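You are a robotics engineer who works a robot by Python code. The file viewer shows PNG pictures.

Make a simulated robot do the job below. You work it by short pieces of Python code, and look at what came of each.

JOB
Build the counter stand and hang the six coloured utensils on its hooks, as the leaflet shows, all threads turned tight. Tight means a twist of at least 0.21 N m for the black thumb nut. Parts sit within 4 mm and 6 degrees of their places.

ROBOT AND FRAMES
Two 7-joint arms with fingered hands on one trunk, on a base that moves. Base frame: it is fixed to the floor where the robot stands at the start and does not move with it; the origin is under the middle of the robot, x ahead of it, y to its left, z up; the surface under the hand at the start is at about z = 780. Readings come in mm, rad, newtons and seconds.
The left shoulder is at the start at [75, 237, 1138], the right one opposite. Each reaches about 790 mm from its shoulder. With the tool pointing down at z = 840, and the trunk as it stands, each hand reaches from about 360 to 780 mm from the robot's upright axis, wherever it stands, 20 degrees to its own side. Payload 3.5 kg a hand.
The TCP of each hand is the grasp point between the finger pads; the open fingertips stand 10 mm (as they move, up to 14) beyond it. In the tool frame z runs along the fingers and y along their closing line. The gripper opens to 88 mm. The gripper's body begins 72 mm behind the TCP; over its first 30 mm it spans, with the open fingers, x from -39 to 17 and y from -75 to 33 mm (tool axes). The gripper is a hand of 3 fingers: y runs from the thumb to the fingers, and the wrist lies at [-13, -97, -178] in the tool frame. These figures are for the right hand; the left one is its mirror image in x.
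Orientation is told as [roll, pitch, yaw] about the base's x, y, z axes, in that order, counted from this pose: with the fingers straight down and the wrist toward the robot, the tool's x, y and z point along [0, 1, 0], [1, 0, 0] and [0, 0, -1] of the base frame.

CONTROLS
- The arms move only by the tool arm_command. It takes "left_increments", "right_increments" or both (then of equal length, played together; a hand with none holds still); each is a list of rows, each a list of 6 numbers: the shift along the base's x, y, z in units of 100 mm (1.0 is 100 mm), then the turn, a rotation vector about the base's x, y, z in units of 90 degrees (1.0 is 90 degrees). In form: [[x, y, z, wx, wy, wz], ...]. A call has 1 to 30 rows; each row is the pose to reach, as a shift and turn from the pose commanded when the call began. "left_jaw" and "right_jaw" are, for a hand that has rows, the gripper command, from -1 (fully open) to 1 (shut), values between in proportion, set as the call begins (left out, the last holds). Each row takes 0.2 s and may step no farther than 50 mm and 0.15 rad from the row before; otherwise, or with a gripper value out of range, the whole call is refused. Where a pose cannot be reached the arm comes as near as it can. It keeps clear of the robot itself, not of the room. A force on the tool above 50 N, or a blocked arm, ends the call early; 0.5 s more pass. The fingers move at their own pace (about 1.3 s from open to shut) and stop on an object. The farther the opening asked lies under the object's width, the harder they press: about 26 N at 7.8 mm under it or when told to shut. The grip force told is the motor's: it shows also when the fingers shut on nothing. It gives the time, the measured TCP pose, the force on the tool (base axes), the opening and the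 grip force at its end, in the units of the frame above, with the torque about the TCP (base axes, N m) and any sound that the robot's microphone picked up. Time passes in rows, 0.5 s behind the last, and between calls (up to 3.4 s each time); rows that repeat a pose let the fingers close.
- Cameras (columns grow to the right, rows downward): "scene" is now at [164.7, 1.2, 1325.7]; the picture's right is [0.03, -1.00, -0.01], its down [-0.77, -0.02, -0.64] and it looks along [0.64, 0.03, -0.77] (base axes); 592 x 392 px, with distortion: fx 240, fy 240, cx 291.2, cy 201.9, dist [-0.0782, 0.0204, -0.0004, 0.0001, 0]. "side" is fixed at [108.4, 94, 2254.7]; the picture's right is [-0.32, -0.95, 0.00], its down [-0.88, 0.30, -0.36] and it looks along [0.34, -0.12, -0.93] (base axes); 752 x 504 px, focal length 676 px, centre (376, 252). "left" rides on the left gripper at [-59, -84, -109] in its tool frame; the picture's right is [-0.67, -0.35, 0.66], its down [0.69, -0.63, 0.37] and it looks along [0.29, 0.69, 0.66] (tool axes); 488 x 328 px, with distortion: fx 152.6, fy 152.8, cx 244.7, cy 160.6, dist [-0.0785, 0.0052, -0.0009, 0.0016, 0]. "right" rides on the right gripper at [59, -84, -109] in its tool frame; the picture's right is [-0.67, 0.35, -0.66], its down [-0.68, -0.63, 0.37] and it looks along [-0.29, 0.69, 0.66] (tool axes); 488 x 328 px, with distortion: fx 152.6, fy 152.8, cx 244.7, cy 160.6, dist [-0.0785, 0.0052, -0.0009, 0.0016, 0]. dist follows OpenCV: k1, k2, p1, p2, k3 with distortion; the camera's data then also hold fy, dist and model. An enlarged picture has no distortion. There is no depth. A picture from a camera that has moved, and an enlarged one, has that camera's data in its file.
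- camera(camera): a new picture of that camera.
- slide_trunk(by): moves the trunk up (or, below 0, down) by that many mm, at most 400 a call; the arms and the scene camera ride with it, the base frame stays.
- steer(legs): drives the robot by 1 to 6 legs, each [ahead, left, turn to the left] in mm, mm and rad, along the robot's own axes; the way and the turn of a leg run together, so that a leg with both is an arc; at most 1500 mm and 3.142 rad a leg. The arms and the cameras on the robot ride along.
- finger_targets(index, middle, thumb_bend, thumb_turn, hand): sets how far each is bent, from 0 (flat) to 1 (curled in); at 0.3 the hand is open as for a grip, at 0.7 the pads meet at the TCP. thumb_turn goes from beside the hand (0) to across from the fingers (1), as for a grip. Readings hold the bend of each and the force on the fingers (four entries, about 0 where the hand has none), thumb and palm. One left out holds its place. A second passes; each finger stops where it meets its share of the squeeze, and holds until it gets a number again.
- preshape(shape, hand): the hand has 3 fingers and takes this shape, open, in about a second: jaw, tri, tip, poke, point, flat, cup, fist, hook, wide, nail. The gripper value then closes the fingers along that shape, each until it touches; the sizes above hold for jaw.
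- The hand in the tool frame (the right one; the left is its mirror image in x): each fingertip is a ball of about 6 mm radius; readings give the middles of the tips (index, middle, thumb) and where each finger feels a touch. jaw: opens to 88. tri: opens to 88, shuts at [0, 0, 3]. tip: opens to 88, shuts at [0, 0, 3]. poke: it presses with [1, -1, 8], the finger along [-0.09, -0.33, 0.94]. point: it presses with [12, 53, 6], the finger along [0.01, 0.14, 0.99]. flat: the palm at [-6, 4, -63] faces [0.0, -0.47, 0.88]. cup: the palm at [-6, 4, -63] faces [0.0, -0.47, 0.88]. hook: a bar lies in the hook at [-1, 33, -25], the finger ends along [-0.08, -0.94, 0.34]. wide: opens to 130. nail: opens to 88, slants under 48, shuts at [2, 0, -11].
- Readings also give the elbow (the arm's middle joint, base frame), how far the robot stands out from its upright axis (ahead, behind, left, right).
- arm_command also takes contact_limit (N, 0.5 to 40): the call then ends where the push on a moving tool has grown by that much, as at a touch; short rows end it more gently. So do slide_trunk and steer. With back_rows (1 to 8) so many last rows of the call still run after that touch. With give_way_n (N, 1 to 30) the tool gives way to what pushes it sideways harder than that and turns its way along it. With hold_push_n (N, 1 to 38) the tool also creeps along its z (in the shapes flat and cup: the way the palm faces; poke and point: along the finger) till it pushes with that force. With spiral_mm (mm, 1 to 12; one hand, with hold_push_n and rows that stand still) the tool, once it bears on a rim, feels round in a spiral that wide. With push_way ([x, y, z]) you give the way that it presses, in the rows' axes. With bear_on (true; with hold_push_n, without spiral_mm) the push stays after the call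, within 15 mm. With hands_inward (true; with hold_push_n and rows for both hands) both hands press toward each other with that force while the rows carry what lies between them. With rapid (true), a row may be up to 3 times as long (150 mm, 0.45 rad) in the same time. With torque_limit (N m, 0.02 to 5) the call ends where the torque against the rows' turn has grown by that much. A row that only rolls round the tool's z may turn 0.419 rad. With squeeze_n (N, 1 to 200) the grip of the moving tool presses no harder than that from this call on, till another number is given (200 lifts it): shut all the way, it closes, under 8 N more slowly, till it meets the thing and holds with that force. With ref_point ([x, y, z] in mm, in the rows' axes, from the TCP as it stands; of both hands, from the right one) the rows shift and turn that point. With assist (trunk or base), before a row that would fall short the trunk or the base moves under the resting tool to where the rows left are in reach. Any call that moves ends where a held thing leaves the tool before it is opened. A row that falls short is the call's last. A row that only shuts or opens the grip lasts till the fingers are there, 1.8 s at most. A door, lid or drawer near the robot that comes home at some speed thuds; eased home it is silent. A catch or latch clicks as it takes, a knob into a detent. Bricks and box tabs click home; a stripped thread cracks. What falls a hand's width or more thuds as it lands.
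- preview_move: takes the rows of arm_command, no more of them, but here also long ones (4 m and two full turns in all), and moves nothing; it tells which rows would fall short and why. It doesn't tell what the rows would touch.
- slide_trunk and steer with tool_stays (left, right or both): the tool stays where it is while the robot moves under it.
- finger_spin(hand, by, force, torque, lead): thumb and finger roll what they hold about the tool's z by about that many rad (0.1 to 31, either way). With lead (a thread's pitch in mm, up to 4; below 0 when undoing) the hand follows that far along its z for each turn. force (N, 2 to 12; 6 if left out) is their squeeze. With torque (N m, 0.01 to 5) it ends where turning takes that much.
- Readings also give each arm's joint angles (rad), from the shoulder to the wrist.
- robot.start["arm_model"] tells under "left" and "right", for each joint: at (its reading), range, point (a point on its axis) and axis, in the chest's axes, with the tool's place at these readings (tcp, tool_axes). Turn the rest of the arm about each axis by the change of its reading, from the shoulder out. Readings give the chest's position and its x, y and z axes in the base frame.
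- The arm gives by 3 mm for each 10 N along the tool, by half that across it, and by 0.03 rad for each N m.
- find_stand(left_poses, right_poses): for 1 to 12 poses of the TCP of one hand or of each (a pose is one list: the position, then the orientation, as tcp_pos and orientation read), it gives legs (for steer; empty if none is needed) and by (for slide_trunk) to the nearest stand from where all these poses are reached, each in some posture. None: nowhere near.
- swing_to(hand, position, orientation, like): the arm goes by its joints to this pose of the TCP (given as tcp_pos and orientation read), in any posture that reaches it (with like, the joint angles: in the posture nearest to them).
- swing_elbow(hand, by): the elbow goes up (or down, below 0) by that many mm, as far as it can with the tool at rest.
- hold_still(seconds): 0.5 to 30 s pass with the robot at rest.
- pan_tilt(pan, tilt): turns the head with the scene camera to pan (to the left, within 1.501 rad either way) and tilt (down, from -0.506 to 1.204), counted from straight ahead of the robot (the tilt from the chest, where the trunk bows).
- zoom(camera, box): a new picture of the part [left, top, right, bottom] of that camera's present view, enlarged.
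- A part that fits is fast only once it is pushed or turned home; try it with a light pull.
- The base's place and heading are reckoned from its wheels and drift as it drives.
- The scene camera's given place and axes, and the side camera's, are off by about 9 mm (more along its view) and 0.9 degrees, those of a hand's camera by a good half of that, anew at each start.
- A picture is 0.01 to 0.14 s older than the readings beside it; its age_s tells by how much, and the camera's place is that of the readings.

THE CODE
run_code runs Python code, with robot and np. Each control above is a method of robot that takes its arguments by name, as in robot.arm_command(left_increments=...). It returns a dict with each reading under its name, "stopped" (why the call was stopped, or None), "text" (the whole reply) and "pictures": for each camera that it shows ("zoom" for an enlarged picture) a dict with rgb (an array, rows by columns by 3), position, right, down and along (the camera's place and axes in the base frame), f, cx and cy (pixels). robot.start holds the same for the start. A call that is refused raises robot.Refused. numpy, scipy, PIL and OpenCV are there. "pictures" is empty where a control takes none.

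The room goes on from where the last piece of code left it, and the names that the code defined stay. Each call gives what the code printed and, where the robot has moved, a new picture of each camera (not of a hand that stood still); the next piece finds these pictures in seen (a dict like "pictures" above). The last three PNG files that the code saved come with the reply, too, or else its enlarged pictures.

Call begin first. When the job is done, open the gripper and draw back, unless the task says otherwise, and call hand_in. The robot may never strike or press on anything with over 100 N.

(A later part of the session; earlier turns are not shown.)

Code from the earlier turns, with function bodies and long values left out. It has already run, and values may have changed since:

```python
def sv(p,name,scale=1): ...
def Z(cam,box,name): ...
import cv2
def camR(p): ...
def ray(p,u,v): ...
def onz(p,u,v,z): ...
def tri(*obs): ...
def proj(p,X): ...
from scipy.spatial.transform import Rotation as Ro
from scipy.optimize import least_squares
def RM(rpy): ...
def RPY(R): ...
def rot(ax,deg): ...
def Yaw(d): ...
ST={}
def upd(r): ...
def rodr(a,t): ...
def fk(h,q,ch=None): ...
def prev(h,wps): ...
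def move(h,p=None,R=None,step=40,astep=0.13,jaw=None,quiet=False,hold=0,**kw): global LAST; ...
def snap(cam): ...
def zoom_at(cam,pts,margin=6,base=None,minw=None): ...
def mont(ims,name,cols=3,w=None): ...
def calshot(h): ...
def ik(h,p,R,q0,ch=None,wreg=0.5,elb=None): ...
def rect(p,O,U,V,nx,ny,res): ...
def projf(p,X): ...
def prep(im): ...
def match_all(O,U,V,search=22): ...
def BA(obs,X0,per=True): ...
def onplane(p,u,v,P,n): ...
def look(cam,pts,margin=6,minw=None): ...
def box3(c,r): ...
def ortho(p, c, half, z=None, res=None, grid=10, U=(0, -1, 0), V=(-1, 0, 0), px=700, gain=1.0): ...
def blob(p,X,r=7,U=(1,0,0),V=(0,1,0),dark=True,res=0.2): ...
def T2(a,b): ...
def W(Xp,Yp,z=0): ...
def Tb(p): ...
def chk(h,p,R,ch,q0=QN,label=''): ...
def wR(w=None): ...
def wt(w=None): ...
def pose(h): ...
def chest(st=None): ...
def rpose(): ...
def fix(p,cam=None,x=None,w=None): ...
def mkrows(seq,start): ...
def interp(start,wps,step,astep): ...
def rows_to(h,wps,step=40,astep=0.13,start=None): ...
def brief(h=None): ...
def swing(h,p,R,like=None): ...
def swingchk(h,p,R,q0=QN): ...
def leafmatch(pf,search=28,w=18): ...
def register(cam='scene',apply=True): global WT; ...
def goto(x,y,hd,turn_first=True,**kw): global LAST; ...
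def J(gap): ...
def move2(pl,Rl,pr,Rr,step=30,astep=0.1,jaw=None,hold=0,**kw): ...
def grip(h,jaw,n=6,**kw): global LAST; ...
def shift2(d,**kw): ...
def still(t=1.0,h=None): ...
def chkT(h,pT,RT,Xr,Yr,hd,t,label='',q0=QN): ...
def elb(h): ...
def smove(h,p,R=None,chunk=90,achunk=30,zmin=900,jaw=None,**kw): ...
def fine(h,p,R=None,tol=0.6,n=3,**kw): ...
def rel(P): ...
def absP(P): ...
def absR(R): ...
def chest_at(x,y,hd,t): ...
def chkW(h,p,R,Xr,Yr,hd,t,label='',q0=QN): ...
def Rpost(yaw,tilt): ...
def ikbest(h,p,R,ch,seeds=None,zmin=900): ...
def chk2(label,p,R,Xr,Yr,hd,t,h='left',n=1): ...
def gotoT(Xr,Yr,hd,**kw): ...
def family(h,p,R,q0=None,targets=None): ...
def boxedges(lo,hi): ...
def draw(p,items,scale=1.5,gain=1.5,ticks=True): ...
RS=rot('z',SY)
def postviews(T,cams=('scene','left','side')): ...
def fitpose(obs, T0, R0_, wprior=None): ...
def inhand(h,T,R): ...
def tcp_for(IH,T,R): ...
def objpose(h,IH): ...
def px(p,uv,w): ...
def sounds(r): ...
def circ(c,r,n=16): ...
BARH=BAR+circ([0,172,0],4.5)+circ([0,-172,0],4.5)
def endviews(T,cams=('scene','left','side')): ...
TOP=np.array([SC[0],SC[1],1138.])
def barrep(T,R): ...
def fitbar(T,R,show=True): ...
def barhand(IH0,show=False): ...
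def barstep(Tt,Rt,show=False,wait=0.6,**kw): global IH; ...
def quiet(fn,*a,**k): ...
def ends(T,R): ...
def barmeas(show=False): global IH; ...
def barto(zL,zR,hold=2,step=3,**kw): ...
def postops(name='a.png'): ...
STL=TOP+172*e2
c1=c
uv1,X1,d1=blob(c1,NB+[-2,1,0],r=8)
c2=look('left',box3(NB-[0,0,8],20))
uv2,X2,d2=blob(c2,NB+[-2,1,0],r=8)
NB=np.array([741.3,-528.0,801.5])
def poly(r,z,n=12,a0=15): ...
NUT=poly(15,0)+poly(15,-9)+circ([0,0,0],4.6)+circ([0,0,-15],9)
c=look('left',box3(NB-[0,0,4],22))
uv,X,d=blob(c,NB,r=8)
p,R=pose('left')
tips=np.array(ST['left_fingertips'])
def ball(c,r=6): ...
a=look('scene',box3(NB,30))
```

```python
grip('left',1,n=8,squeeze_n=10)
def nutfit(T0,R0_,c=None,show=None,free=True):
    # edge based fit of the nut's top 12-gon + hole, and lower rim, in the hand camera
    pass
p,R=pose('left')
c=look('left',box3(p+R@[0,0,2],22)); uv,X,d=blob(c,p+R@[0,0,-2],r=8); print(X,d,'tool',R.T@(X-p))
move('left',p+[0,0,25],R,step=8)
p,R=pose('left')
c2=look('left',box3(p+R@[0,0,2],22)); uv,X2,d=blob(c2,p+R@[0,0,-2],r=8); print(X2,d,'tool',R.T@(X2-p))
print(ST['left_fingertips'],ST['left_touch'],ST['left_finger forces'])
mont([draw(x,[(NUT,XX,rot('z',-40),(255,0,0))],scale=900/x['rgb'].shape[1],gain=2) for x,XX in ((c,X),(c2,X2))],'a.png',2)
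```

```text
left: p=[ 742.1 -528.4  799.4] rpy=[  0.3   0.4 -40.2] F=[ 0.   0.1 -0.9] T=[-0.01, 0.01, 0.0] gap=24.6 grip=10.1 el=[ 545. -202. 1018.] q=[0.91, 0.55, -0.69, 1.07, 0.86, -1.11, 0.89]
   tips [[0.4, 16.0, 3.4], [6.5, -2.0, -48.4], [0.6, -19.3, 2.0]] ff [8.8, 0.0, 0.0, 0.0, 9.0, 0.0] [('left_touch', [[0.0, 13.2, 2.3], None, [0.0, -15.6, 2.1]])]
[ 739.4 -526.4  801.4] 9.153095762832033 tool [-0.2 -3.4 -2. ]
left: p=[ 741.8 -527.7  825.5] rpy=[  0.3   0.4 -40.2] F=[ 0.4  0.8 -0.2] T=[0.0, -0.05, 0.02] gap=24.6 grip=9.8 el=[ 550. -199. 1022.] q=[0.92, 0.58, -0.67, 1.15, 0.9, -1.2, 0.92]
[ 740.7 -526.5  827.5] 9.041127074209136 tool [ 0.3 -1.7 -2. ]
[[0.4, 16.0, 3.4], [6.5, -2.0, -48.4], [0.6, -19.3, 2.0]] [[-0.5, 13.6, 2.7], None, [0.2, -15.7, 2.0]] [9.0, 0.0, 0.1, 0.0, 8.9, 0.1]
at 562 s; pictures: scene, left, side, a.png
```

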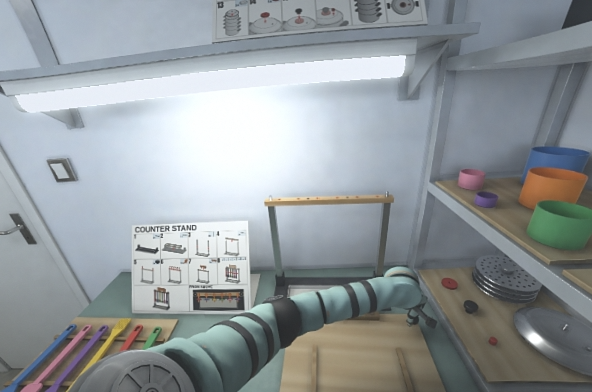

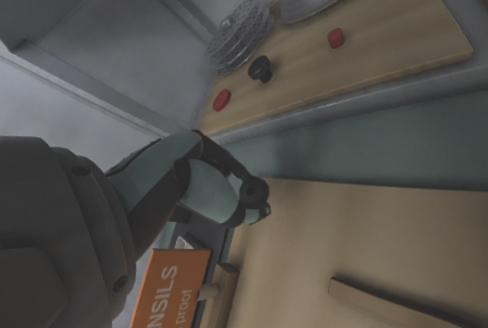

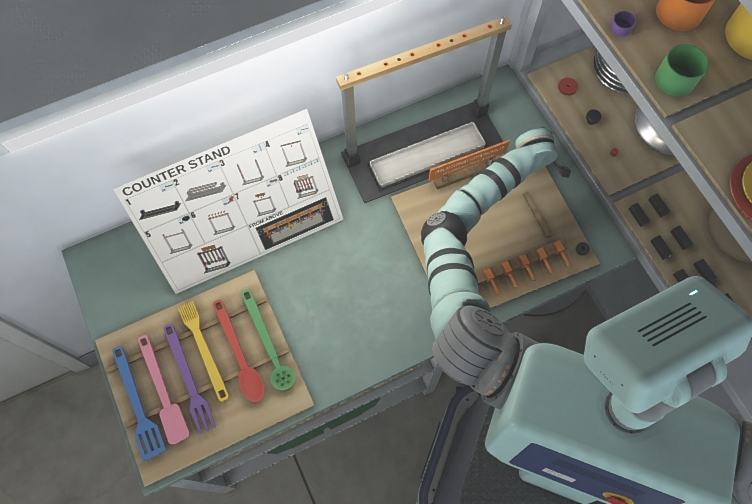

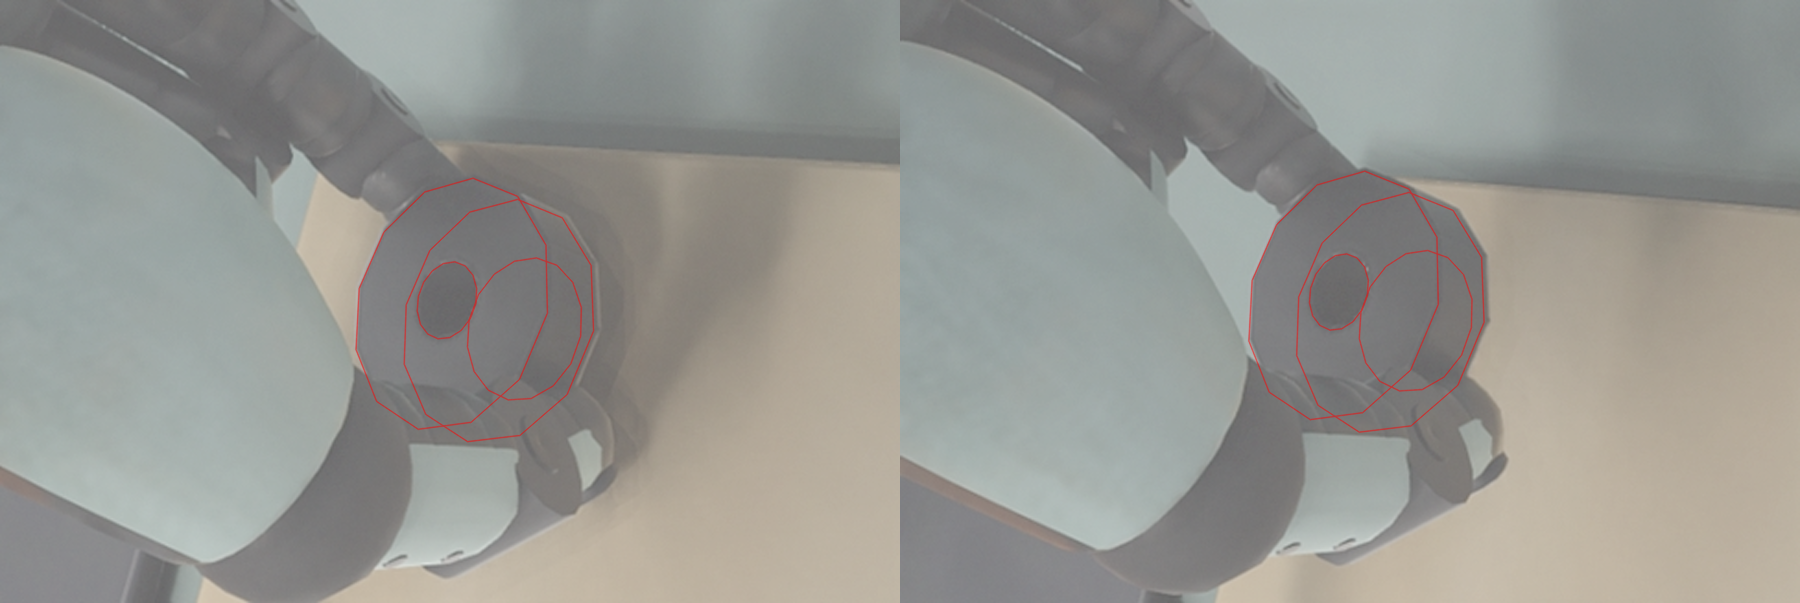

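```python
q0=np.array(ST['left_joint angles'])
for y in (70,60,40,20,0,-20,-40,-60):
    q,e=ik('left',STL+[0,0,12],Yaw(y),q0,wreg=0.5); print(y,'err %.1f'%e,np.round(q,2).tolist(),'el',fk('left',q)[2][3].round(),'wr',fk('left',q)[2][5].round())
smove('left',[741,-520,960],Yaw(-30))
smove('left',[780,-300,1120],Yaw(0))
smove('left',STL+[-70,0,30],Yaw(20))
print(ST['left_fingertips'],ST['left_touch'])
```

```text
70 err 0.0 [1.33, 0.84, 0.42, 0.79, 0.38, -2.58, 2.04] el [ 603. -171. 1176.] wr [ 845. -203. 1328.]
60 err 0.0 [1.25, 0.83, 0.45, 0.94, 0.42, -2.54, 1.84] el [ 602. -165. 1156.] wr [ 831. -194. 1328.]
40 err 0.0 [1.16, 1.42, -0.54, 1.13, 1.58, -2.24, 1.96] el [ 584.  -28. 1215.] wr [ 808. -169. 1328.]
20 err 0.0 [1.02, 1.51, -0.44, 1.22, 1.59, -1.96, 1.53] el [ 570.    2. 1215.] wr [ 795. -137. 1328.]
0 err 0.0 [0.88, 1.55, -0.3, 1.22, 1.67, -1.74, 1.08] el [ 561.   20. 1212.] wr [ 793. -103. 1328.]
-20 err 0.0 [0.82, 1.48, -0.09, 1.12, 1.75, -1.74, 0.63] el [ 564.   16. 1194.] wr [ 803.  -71. 1328.]
-40 err 0.0 [0.91, 1.39, 0.02, 0.93, 1.86, -1.87, 0.22] el [ 576.   -7. 1187.] wr [ 824.  -44. 1328.]
-60 err 0.0 [1.19, 1.3, 0.05, 0.58, 1.89, -2.1, -0.17] el [ 591.  -48. 1211.] wr [ 853.  -26. 1328.]
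left: p=[ 741.9 -518.6  960.5] rpy=[  0.1   0.3 -30.1] F=[ 0.6  0.6 -0.7] T=[-0.03, 0.0, -0.02] gap=24.4 grip=10.2 el=[ 575. -194. 1066.] q=[1.04, 0.69, -0.57, 1.39, 1.11, -1.7, 1.29]
left: p=[ 781.9 -302.7 1117.5] rpy=[-0.   0.1 -0.1] F=[-0.2  0.3  0.6] T=[-0.01, 0.0, -0.03] gap=24.2 grip=10.2 el=[ 592.  -51. 1163.] q=[1.02, 1.26, -0.38, 1.71, 1.72, -2.28, 1.9]
left: p=[ 821.1 -115.1 1169.2] rpy=[-0.1  0.2 20.2] F=[-0.1  0.  -0.4] T=[0.03, -0.03, 0.03] gap=23.6 grip=9.6 el=[ 541.   41. 1213.] q=[0.68, 1.62, -0.07, 1.55, 1.82, -2.21, 1.82]
[[0.4, 16.7, 3.5], [6.5, -2.0, -48.4], [0.4, -19.3, 2.4]] [[0.7, 14.5, 3.0], None, [-0.2, -15.6, 2.3]]
at 571 s; pictures: scene, left, side
```

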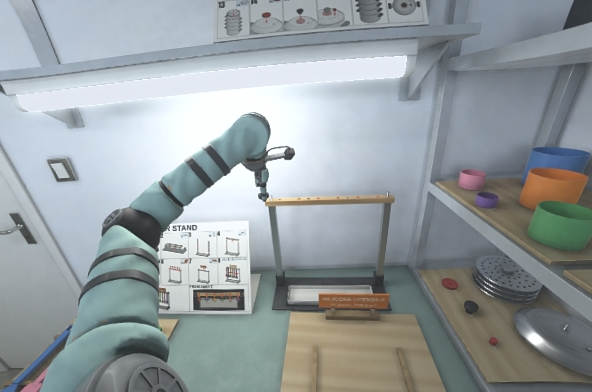

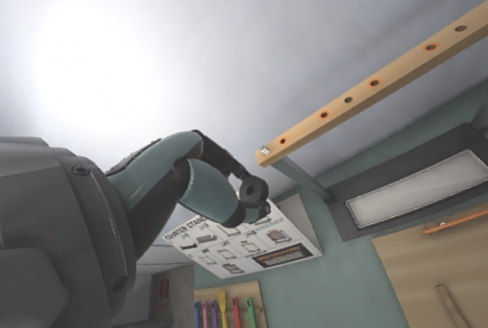

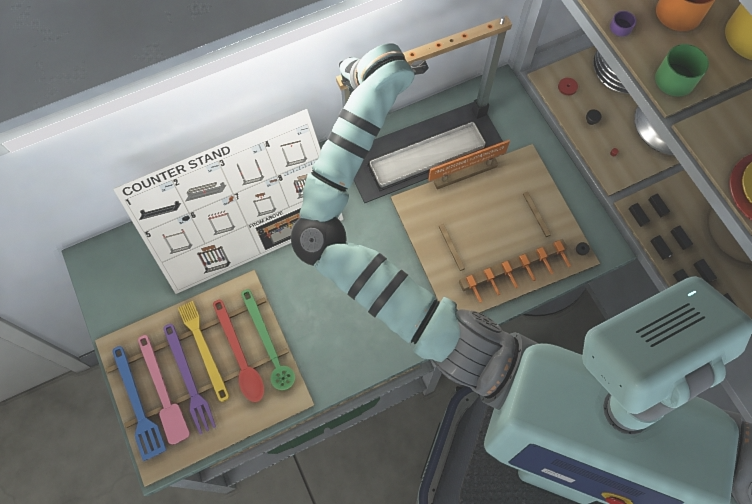

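```python
BT=TOP+[0,0,-16]; BR=RS.copy()
def barcam(ys,cam='left',T=None,R=None,show=False,verbose=True,groups=None):
    T=BT.copy() if T is None else T.copy(); R=BR.copy() if R is None else R.copy()
    groups=groups or [ys]
    V=[look(cam,[T+R@[x,y,0] for x in(-15,15) for y in (min(g)-12,max(g)+12)],4) for g in groups]
    for it in range(3):
        obs=[]
        for v,g in zip(V,groups):
            for y in g:
                X=T+R@[0,y,0]
                try: uvb,Xb,dia=blob(v,X,r=9 if it==0 else 7,U=R[:,0],V=R[:,1])
                except Exception: continue
                if abs(dia-7.7)<1.3: obs.append((v,uvb,np.array([0,y,0.])))
        def f(x):
            Rn=Ro.from_rotvec(x[3:6]/100).as_matrix()@R; Tn=T+x[:3]
            return np.concatenate([(projf(v,Tn+Rn@X)[0]-uv)*np.linalg.norm(T+R@X-v['position'])/v['f']/0.15 for v,uv,X in obs]+[(Tn-BT)*[0.1,0.1,0.3],Ro.from_matrix(BR.T@Rn).as_rotvec()*100*[2,3,1]])
        s_=least_squares(f,np.zeros(6),loss='soft_l1'); T=T+s_.x[:3]; R=Ro.from_rotvec(s_.x[3:]/100).as_matrix()@R
    if verbose: print('barcam',cam,[o[2][1] for o in obs],'rms %.2f'%(np.sqrt(np.mean(s_.fun[:-6]**2))*.15),'dT',RS.T@(T-BT),'drot',np.degrees(Ro.from_matrix(BR.T@R).as_rotvec()))
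    return T,R,V
def nuthand(show=False):
    p,R=pose('left'); tips=np.array(ST['left_fingertips']); mid=(tips[0]+tips[2])/2
    c=look('left',box3(p+R@[0,0,8],26)); uv,X,d=blob(c,p+R@[mid[0],mid[1],-2],r=8,U=R[:,0],V=R[:,1])
    print('nut top (tool)',R.T@(X-p),'d %.1f'%d,'tips mid',mid)
    return c,X
STUD=circ([0,0,0],3.4)+circ([0,0,-1],4)+circ([0,0,-16],4.5)
move('left',STL+[-35,0,26],Yaw(20),step=15)
T,R_,V=barcam([145,87,58,29,-29])
c,X=nuthand(); p,R=pose('left')
a=look('scene',box3(STL+[-20,0,5],30))
it=[(BARH,T,R_,(255,0,0)),(STUD,T+R_@[0,172,16],R_,(0,255,0)),(NUT,X,rot('z',20),(255,0,0))]
s=look('left',box3(STL,25))
mont([draw(x,it,scale=900/x['rgb'].shape[1],gain=1.6) for x in (V[0],c,a,s)],'a.png',2)
```

```text
left: p=[ 855.8 -118.5 1164.2] rpy=[ 0.1  0.1 19.7] F=[0.3 0.2 0.2] T=[-0.03, 0.01, 0.02] gap=23.6 grip=9.9 el=[ 562.   17. 1197.] q=[0.84, 1.5, -0.14, 1.4, 1.67, -2.19, 1.68]
barcam left [np.float64(145.0), np.float64(87.0), np.float64(58.0), np.float64(29.0), np.float64(-29.0)] rms 0.07 dT [-1.1 -0.4  1. ] drot [ 0.2 -0.  -0.5]
nut top (tool) [ 1.8 -1.8 -2. ] d 9.1 tips mid [ 0.4 -1.3  3. ]
at 573 s; pictures: scene, left, side, a.png
```

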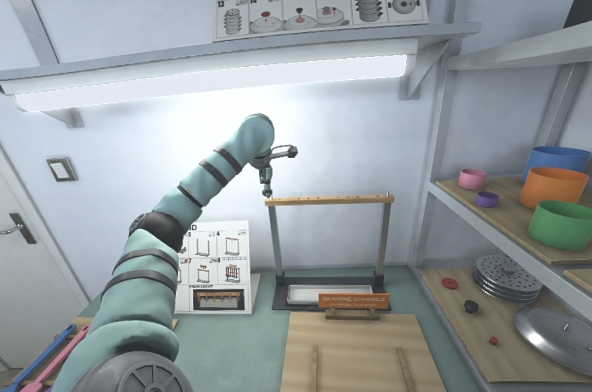

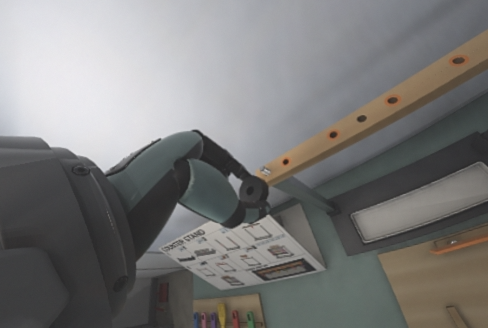

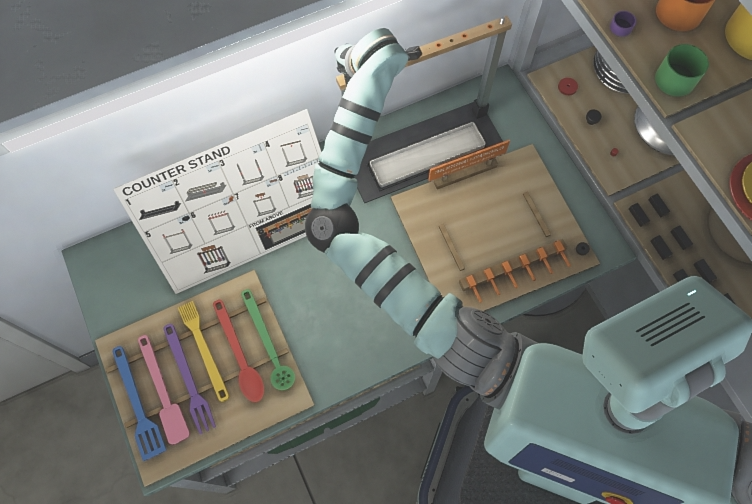

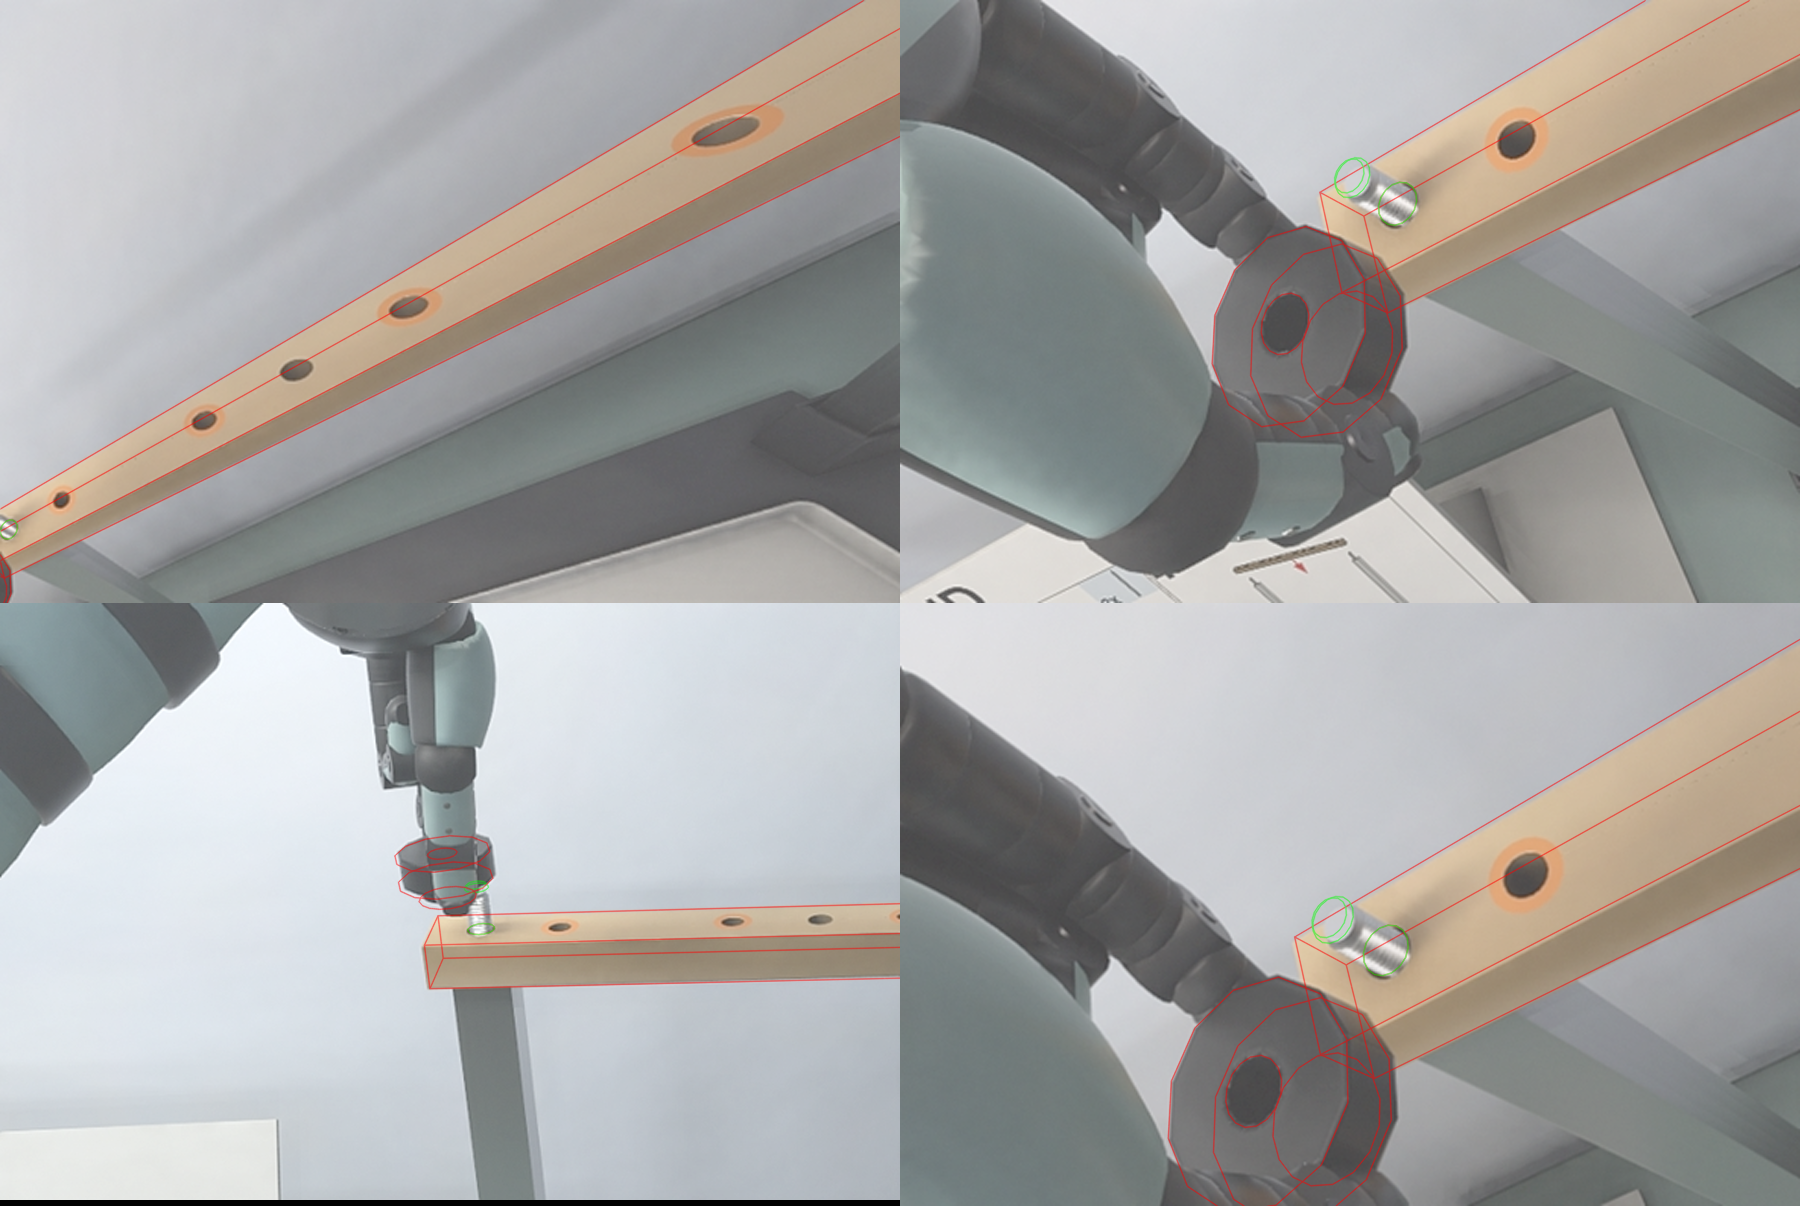

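```python
from scipy.spatial import ConvexHull
from scipy.ndimage import map_coordinates
def convex(V):
    V=np.array(V,float); H=ConvexHull(V); eq=[]
    for e in H.equations:
        if not any(np.allclose(e,x,atol=1e-4) for x in eq): eq.append(e)
    eq=np.array(eq); on=np.abs(V@eq[:,:3].T+eq[:,3])<1e-3; E=[]
    for i in range(len(V)):
        for j in range(i):
            fs=np.where(on[i]&on[j])[0]
            if len(fs)>=2: E.append((V[i],V[j],fs[0],fs[1]))
    return dict(V=V,eq=eq,E=E)
def cbox(lo,hi): return convex([[x,y,z] for x in(lo[0],hi[0]) for y in(lo[1],hi[1]) for z in(lo[2],hi[2])])
def cprism(r,z0,z1,n=12,a0=15,c=(0,0)):
    a=np.radians(a0+np.arange(n)*360/n); return convex([[c[0]+r*np.cos(t),c[1]+r*np.sin(t),z] for t in a for z in(z0,z1)])
def hits(part,o,X,shrink=0.05):
    n=part['eq'][:,:3]; d=part['eq'][:,3]+shrink; D=X-o; den=D@n.T; num=-(n@o+d)
    with np.errstate(divide='ignore',invalid='ignore'): t=num/den
    t0=np.where(den<0,t,-np.inf).max(1); t1=np.where(den>0,t,np.inf).min(1)
    return (t0<t1)&(t0<1)&(t1>0)
def vis_samples(parts,p,T,R,ds=1.0,crease=35,sil_only=False,occ=()):
    o=R.T@(p['position']-T); P=[];D=[];S=[];N=[]
    for k,pt in enumerate(parts):
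        fr=pt['eq'][:,:3]@o+pt['eq'][:,3]>0; cen=pt['V'].mean(0)
        for a,b,f0,f1 in pt['E']:
            if not(fr[f0] or fr[f1]): continue
            sil=fr[f0]!=fr[f1]
            if not sil and (sil_only or pt['eq'][f0,:3]@pt['eq'][f1,:3]>np.cos(np.radians(crease))): continue
            L=np.linalg.norm(b-a); n=max(1,int(L/ds))
            for t in (np.arange(n)+.5)/n: P.append(a+(b-a)*t);D.append((b-a)/L);S.append(sil);N.append(cen)
    P=np.array(P);D=np.array(D);S=np.array(S);N=np.array(N); ok=np.ones(len(P),bool)
    for pt in parts: ok&=~hits(pt,o,P)
    for pt,To,Rr in occ: ok&=~hits(pt,Rr.T@(p['position']-To),((T+P@R.T)-To)@Rr)
    return P[ok],D[ok],S[ok],N[ok]
def medges(parts,p,T,R,**kw):
    P,D,S,N=vis_samples(parts,p,T,R,ds=0.7,**kw); return [(x-.35*d,x+.35*d) for x,d in zip(P,D)]
def efit(parts,views,T,R,rng=(2.5,1.5,0.9,0.7),prior=(.02,)*3+(.02,)*3,feat=None,gmin=3,sil_only=False,test=None,occ=(),extra=None,sig=0.12,camoff=None,verbose=True,signed=False):
    T0=np.array(T,float);R0_=np.array(R,float);T=T0.copy();R=R0_.copy()
    F=[]
    for v in views:
        im=np.asarray(v['rgb']).astype(np.float32); im=255*(im/255)**0.7
        f=im if feat is None else feat(np.asarray(v['rgb']).astype(np.float32))[...,None]
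        F.append(cv2.GaussianBlur(f,(0,0),1.0).reshape(f.shape))
    for rg in rng:
        obs=[]
        for v,f in zip(views,F):
            P,D,S,N=vis_samples(parts,v,T,R,sil_only=sil_only,occ=occ); X=T+P@R.T; uv=projf(v,X); t=projf(v,X+0.2*D@R.T)-uv; t/=np.linalg.norm(t,axis=1)[:,None]+1e-9
            n=np.stack([-t[:,1],t[:,0]],1); n*=np.sign(((uv-projf(v,T+N@R.T))*n).sum(1))[:,None]
            sc=v['f']/((X-v['position'])@v['along']); K=max(3,int(rg*np.median(sc))); s=np.arange(-K-1,K+2,1.0)
            Q=uv[:,None]+s[None,:,None]*n[:,None]; H_,W_=f.shape[:2]
            ins=(Q[...,0].min(1)>1)&(Q[...,0].max(1)<W_-2)&(Q[...,1].min(1)>1)&(Q[...,1].max(1)<H_-2)
            pr=np.stack([np.mean([map_coordinates(f[...,ch],[Q[...,1]+w*t[:,None,1],Q[...,0]+w*t[:,None,0]],order=1,mode='nearest') for w in(-1.5,0,1.5)],0) for ch in range(f.shape[2])],-1)
            g=(pr[:,2:]-pr[:,:-2])/2; G=np.sqrt((g**2).mean(-1)) if not signed else np.maximum(-g[...,0],0); ss=s[1:-1]
            k=np.argmax(G*np.exp(-0.5*(ss/K)**2),1); ii=np.arange(len(k)); ok=ins&(k>0)&(k<len(ss)-1); k=np.clip(k,1,len(ss)-2)
            a,b,c=G[ii,k-1],G[ii,k],G[ii,k+1]; ok&=(b>gmin)&(b>=a)&(b>=c); off=ss[k]+np.clip(0.5*(a-c)/(a-2*b+c-1e-9),-.5,.5); U=uv+off[:,None]*n
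            if test is not None:
                rgb=np.asarray(v['rgb']).astype(float); I=np.clip(np.round(U-n*np.maximum(3,0.6*sc)[:,None]).astype(int),0,[W_-1,H_-1]); ok&=test(rgb[I[:,1],I[:,0]])
            obs.append((v,P[ok],U[ok],n[ok],sc[ok]))
        def fun(x):
            Rn=Ro.from_rotvec(x[3:6]/100).as_matrix()@R; Tn=T+x[:3]
            out=[((projf(v,Tn+P@Rn.T)-U)*n).sum(1)/sc/sig/np.sqrt(3) for v,P,U,n,sc in obs if len(P)]
            if extra is not None: out.append(extra(Tn,Rn))
            return np.concatenate(out+[np.r_[Tn-T0,Ro.from_matrix(R0_.T@Rn).as_rotvec()*57.3]*prior])
        s_=least_squares(fun,np.zeros(6),loss='cauchy',f_scale=max(1,rg/0.7)); T=T+s_.x[:3]; R=Ro.from_rotvec(s_.x[3:]/100).as_matrix()@R
    r=np.abs(s_.fun[:-6])*sig*np.sqrt(3)
    try: sd=np.sqrt(np.diag(np.linalg.inv(s_.jac.T@s_.jac)))*[1,1,1,.573,.573,.573]
    except Exception: sd=None
    if verbose: print(' efit n',[len(o[1]) for o in obs],'med %.2f inl %.2f'%(np.median(r),(r<0.3).mean()),'sd',np.round(sd,1))
    global EOBS; EOBS=obs
    return T,R
def edraw(v,items,w=900,gain=1.6,pts=True):
    sc=w/v['rgb'].shape[1]; im=draw(v,[(medges(pa,v,T,R),T,R,col) if isinstance(pa[0],dict) else (pa,T,R,col) for pa,T,R,col in items],scale=sc,gain=gain)
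    if pts:
        for o in EOBS:
            if o[0] is v:
                for u in o[2]: cv2.circle(im,tuple(np.round((u+.5)*sc-.5).astype(int).tolist()),1,(0,0,255),-1)
    return im
NUTM=[cprism(15,0,-10),cprism(9,-10,-16,n=24)]
FL=np.diag([1.,-1,-1])
def nutmeas(ys,ystud,show=True,scene=True):
    global NIH
    p,R=pose('left'); T,Rn=objpose('left',NIH)
    c=look('left',box3(p+R@[0,0,8],24)); uv,X,d=blob(c,T,r=8,U=Rn[:,0],V=Rn[:,1])
    T,Rn=efit(NUTM,[c],X,Rn,rng=(1.5,0.9,0.7),test=lambda q:q.max(1)<110,gmin=2,extra=lambda T,R:(projf(c,T)[0]-uv)/0.7,prior=(.3,.3,.3,.1,.1,.1))
    NIH=inhand('left',T,Rn); Tb_,Rb,V=barcam(ys)
    S=Tb_+Rb@[0,ystud,16]; B=T+Rn@[0,0,-16]
    print('nut top (tool)',NIH[0],'axis (world) deg',np.degrees(Rn[:2,2]),'| nut bottom - stud tip (e1,e2,z)',RS.T@(B-S),'F',ST['left_wrist_force'])
    if show:
        it=[(NUTM,T,Rn,(255,0,0)),(STUD,S,Rb,(0,255,0)),(BARH,Tb_,Rb,(255,0,0))]
        ims=[edraw(c,it)]
        if scene: ims.append(edraw(look('scene',box3(S,25)),it))
        mont(ims,'a.png',2)
    return B-S,T,Rn,S
p,R=pose('left'); NIH=inhand('left',X,rot('z',20))
d,T,Rn,S=nutmeas([145,87,58,29],172)
```

```text
efit n [90] med 0.07 inl 0.87 sd [0.3 0.3 0.4 0.5 0.6 1. ]
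barcam left [np.float64(145.0), np.float64(87.0), np.float64(58.0), np.float64(29.0)] rms 0.07 dT [-1.2 -0.3  0.9] drot [ 0.1 -0.  -0.5]
nut top (tool) [ 1.1 -2.6 -3.3] axis (world) deg [2.1 0.8] | nut bottom - stud tip (e1,e2,z) [-38.    0.5  12.2] F [0.3, 0.2, 0.2]
at 573 s; pictures: a.png
```

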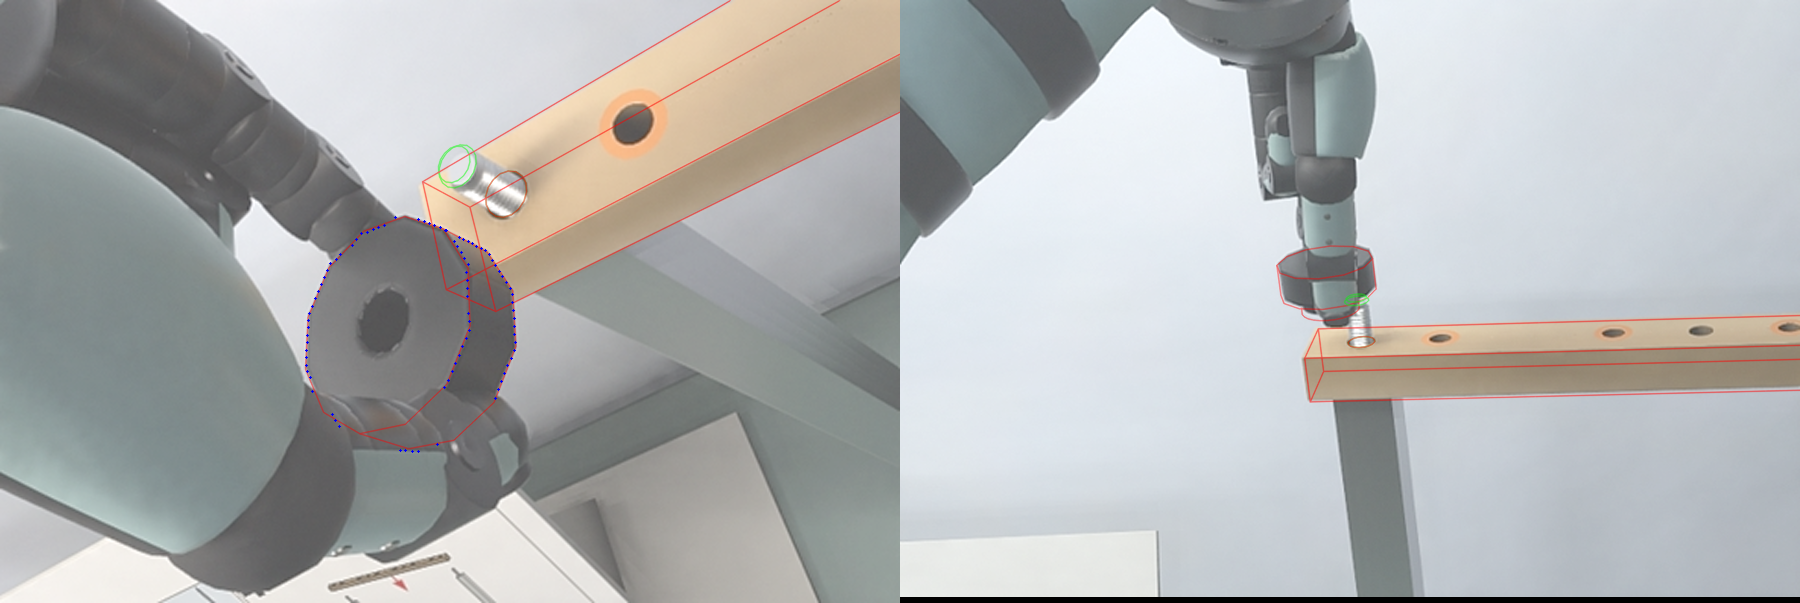

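```python
for th in (8.5,9,9.5,10):
    M=[cprism(15,0,-th)]
    T,Rn=efit(M,[c1],X1,rot('z',-40),rng=(1.5,0.9,0.7),test=lambda q:q.max(1)<110,gmin=2,extra=lambda T,R:(projf(c1,T)[0]-uv1)/0.7,prior=(.3,.3,.3,.1,.1,.1))
    print(th,T,np.degrees(Rn[:2,2]))
p,R=pose('left'); c=look('left',box3(p+R@[0,0,8],24)); T0,Rn0=objpose('left',NIH); uv,X,d=blob(c,T0,r=8)
for th in (8.5,9,9.5,10):
    M=[cprism(15,0,-th)]
    T,Rn=efit(M,[c],X,Rn0,rng=(1.5,0.9,0.7),test=lambda q:q.max(1)<110,gmin=2,extra=lambda T,R:(projf(c,T)[0]-uv)/0.7,prior=(.3,.3,.3,.1,.1,.1))
    print(th,R.T@(T-p),np.degrees(Rn[:2,2]))
```

```text
efit n [124] med 0.11 inl 0.90 sd [0.2 0.1 0.4 0.6 0.4 0.8]
8.5 [ 741.2 -527.6  804.1] [1.8 1.9]
 efit n [116] med 0.05 inl 0.92 sd [0.2 0.1 0.4 0.5 0.4 0.6]
9 [ 741.5 -527.6  803.7] [1.7 1.2]
 efit n [128] med 0.03 inl 0.89 sd [0.2 0.1 0.3 0.4 0.4 0.5]
9.5 [ 742.1 -527.4  802.7] [1.  1.7]
 efit n [127] med 0.05 inl 0.85 sd [0.2 0.1 0.4 0.4 0.4 0.6]
10 [ 742.2 -527.4  802.5] [0.9 1.4]
 efit n [85] med 0.14 inl 0.83 sd [0.2 0.3 0.4 0.6 0.8 1.3]
8.5 [-0.9 -6.3 -7.5] [2.2 3.2]
 efit n [94] med 0.10 inl 0.89 sd [0.2 0.2 0.4 0.5 0.7 1. ]
9 [-0.3 -5.1 -6.2] [2.6 2.3]
 efit n [93] med 0.07 inl 0.92 sd [0.2 0.2 0.3 0.5 0.6 0.9]
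9.5 [ 0.3 -4.  -5. ] [2.6 1.4]
 efit n [87] med 0.10 inl 0.89 sd [0.3 0.3 0.4 0.5 0.7 1.1]
10 [ 0.7 -3.3 -4.2] [2.5 1. ]
at 573 s; pictures: 1337_zoom.png
```

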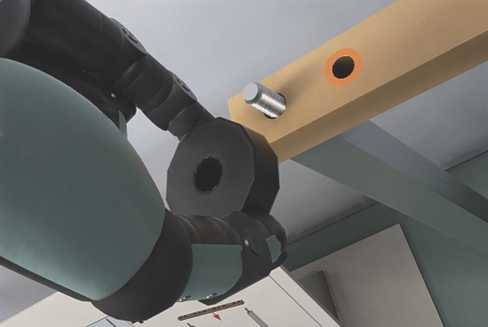

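```python
p,R=pose('left'); NIH=(np.array([1.1,-2.2,-2.6]),R.T@rot('z',20))
tp,Q=tcp_for(NIH,S+[0,0,16+10],rot('z',40))
move('left',tp,Yaw(40),step=12,quiet=True)
fine('left',tp+[0,0,-5],Yaw(40),contact_limit=4)
def nutmeas(ys,ystud,show=True,scene=True):
    p,R=pose('left'); T,Rn=objpose('left',NIH)
    c=look('left',box3(p+R@[0,0,8],24)); uv,X,d=blob(c,T,r=8,U=Rn[:,0],V=Rn[:,1])
    Tb_,Rb,V=barcam(ys)
    S=Tb_+Rb@[0,ystud,16]; B=X+Rn@[0,0,-16]
    print('nut top (tool)',R.T@(X-p),'| nut bottom - stud tip (e1,e2,z)',RS.T@(B-S),'F',ST['left_wrist_force'])
    if show:
        it=[(NUTM,X,Rn,(255,0,0)),(STUD,S,Rb,(0,255,0)),(BARH,Tb_,Rb,(255,0,0))]
        a=look('scene',box3(S,22)); U=np.cross([0,0,1],a['position']-S); U/=np.linalg.norm(U)
        mont([edraw(c,it),edraw(a,it),ortho(a,S,(30,20),U=U,V=(0,0,-1),grid=5,px=900,gain=1.5),edraw(look('side',box3(S,22)),it)],'a.png',2)
    return B-S,X,Rn,S
d,T,Rn,S=nutmeas([145,87,58,29],172)
```

```text
left: p=[ 893.2 -114.6 1157.9] rpy=[-0.3  0.6 39.7] F=[0.1 0.2 0.1] T=[-0.02, 0.02, 0.0] gap=23.6 grip=10.0 el=[ 591.  -43. 1200.] q=[1.13, 1.35, -0.35, 1.09, 1.5, -2.34, 1.92]
barcam left [np.float64(145.0), np.float64(87.0), np.float64(58.0), np.float64(29.0)] rms 0.05 dT [-0.3 -0.5 -0. ] drot [ 0.1 -0.  -0.4]
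nut top (tool) [ 0.4 -2.8 -2.6] | nut bottom - stud tip (e1,e2,z) [-0.1  0.3  6.2] F [0.1, 0.2, 0.1]
at 576 s; pictures: scene, left, side, a.png
```

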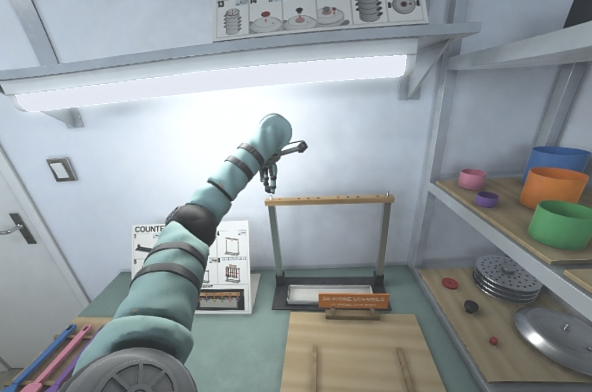

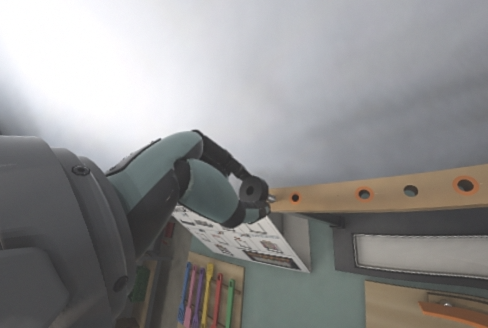

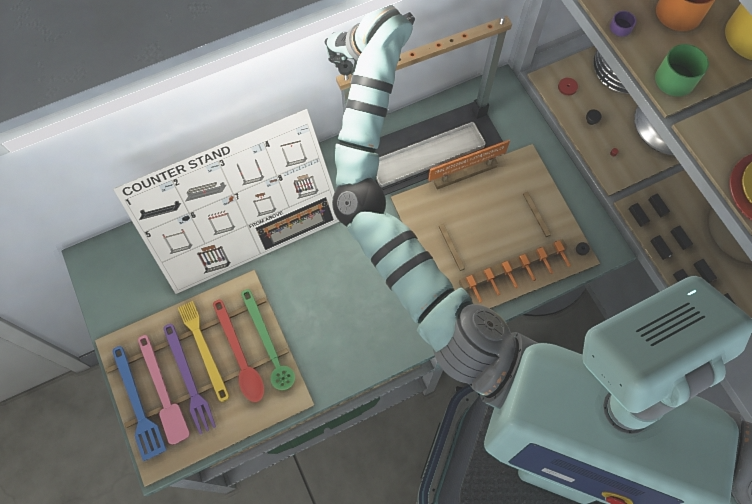

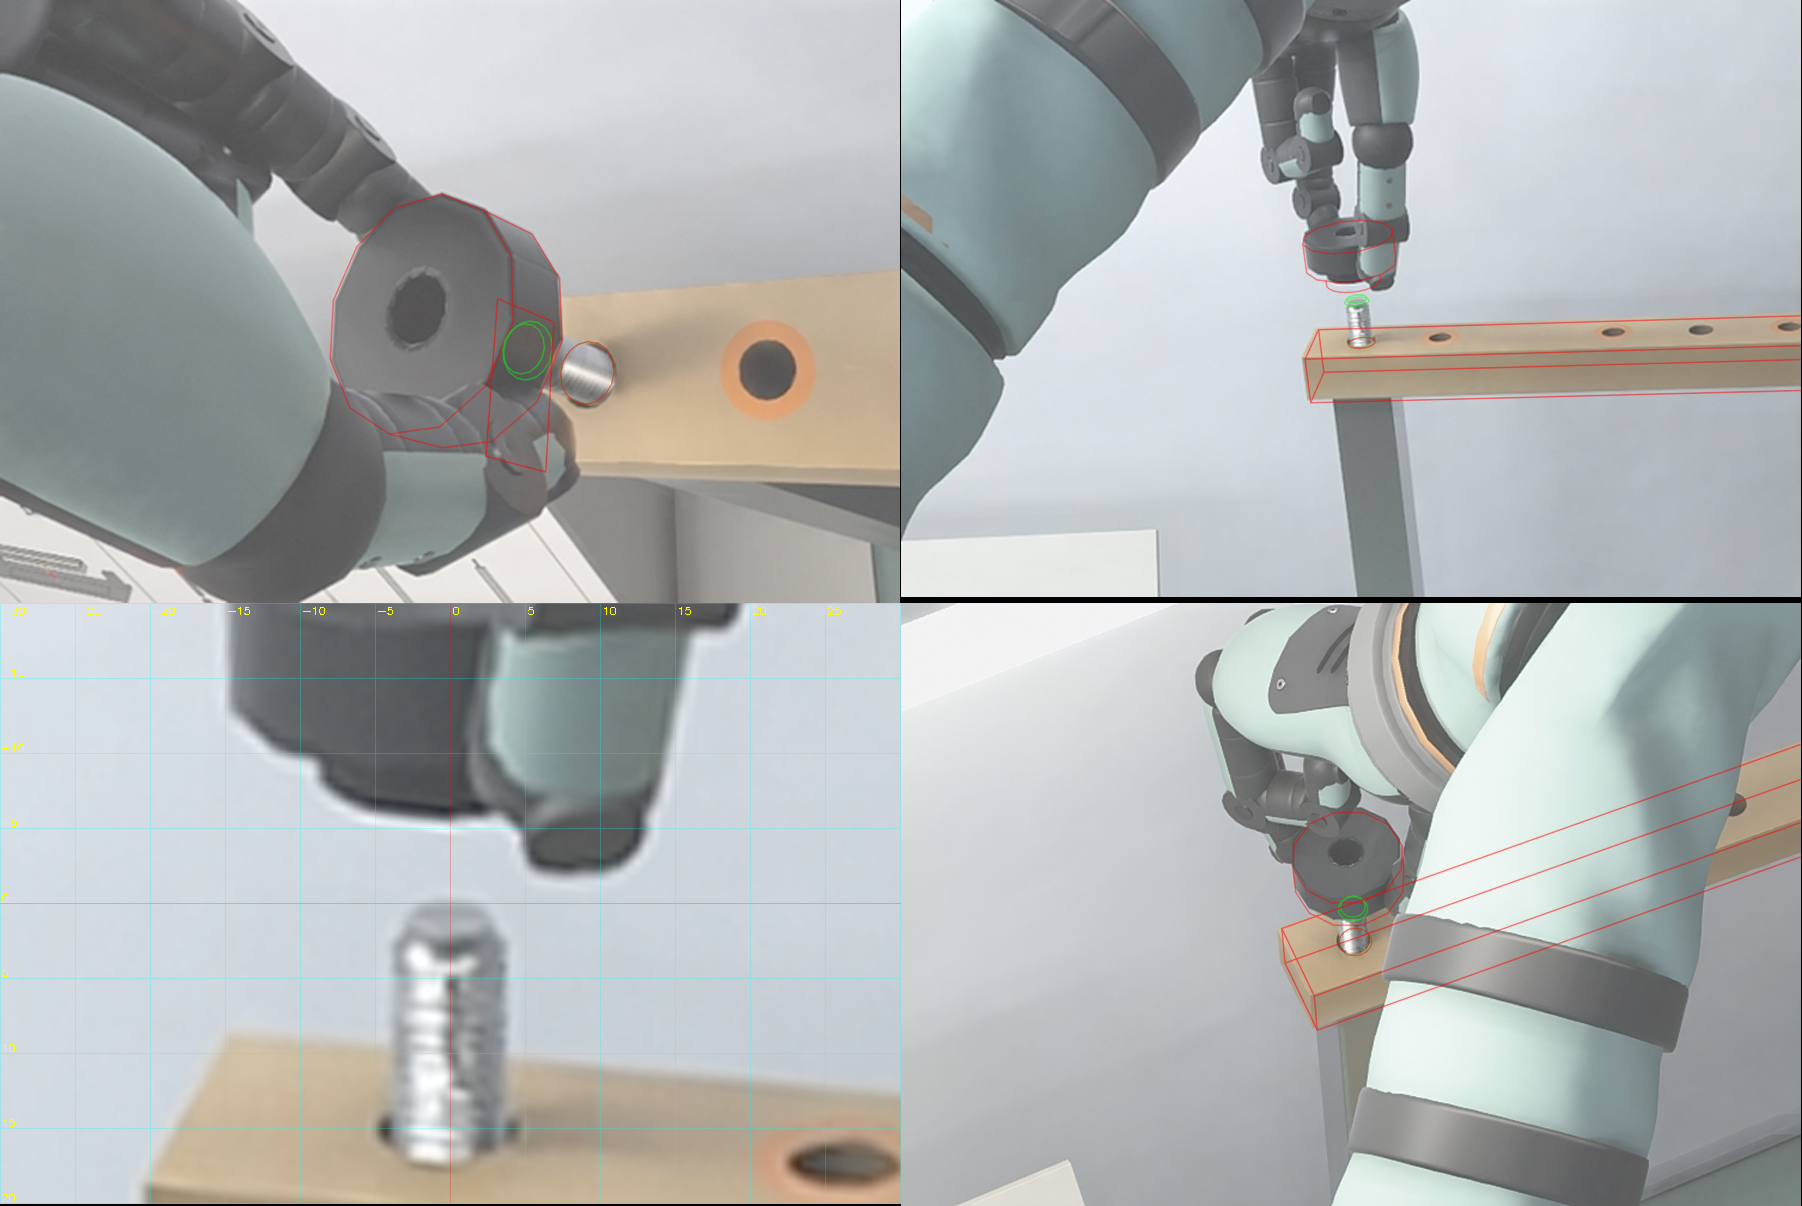

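```python
p,R=pose('left')
move('left',p+[0,0,-14],R,step=2,contact_limit=2.5)
still(0.5,'left')
d,T,Rn,S=nutmeas([145,87,58,29],172)
```

```text
left: p=[ 893.  -116.4 1144.5] rpy=[-0.2  0.6 39.7] F=[ 1.2 -0.9 -0.7] T=[0.01, -0.01, -0.01] gap=23.6 grip=10.1 el=[ 588.  -38. 1196.] q=[1.09, 1.35, -0.35, 1.12, 1.5, -2.31, 1.93]
left meanF [0.12, -0.16, -0.08] F [-0.3, 0.1, -0.5] T [0.03, 0.01, -0.01] ff [9.8, 0.0, 0.0, 0.0, 9.7, 0.1] touch [[0.3, 14.2, 3.2], None, [0.2, -15.4, 1.4]]
barcam left [np.float64(145.0), np.float64(87.0), np.float64(58.0), np.float64(29.0)] rms 0.05 dT [ 0.7 -0.   1. ] drot [ 0.2 -0.  -0.3]
nut top (tool) [ 1.  -0.9 -2.6] | nut bottom - stud tip (e1,e2,z) [ 0.  -0.5 -8.5] F [-0.3, 0.1, -0.5]
at 579 s; pictures: scene, left, side, a.png
```

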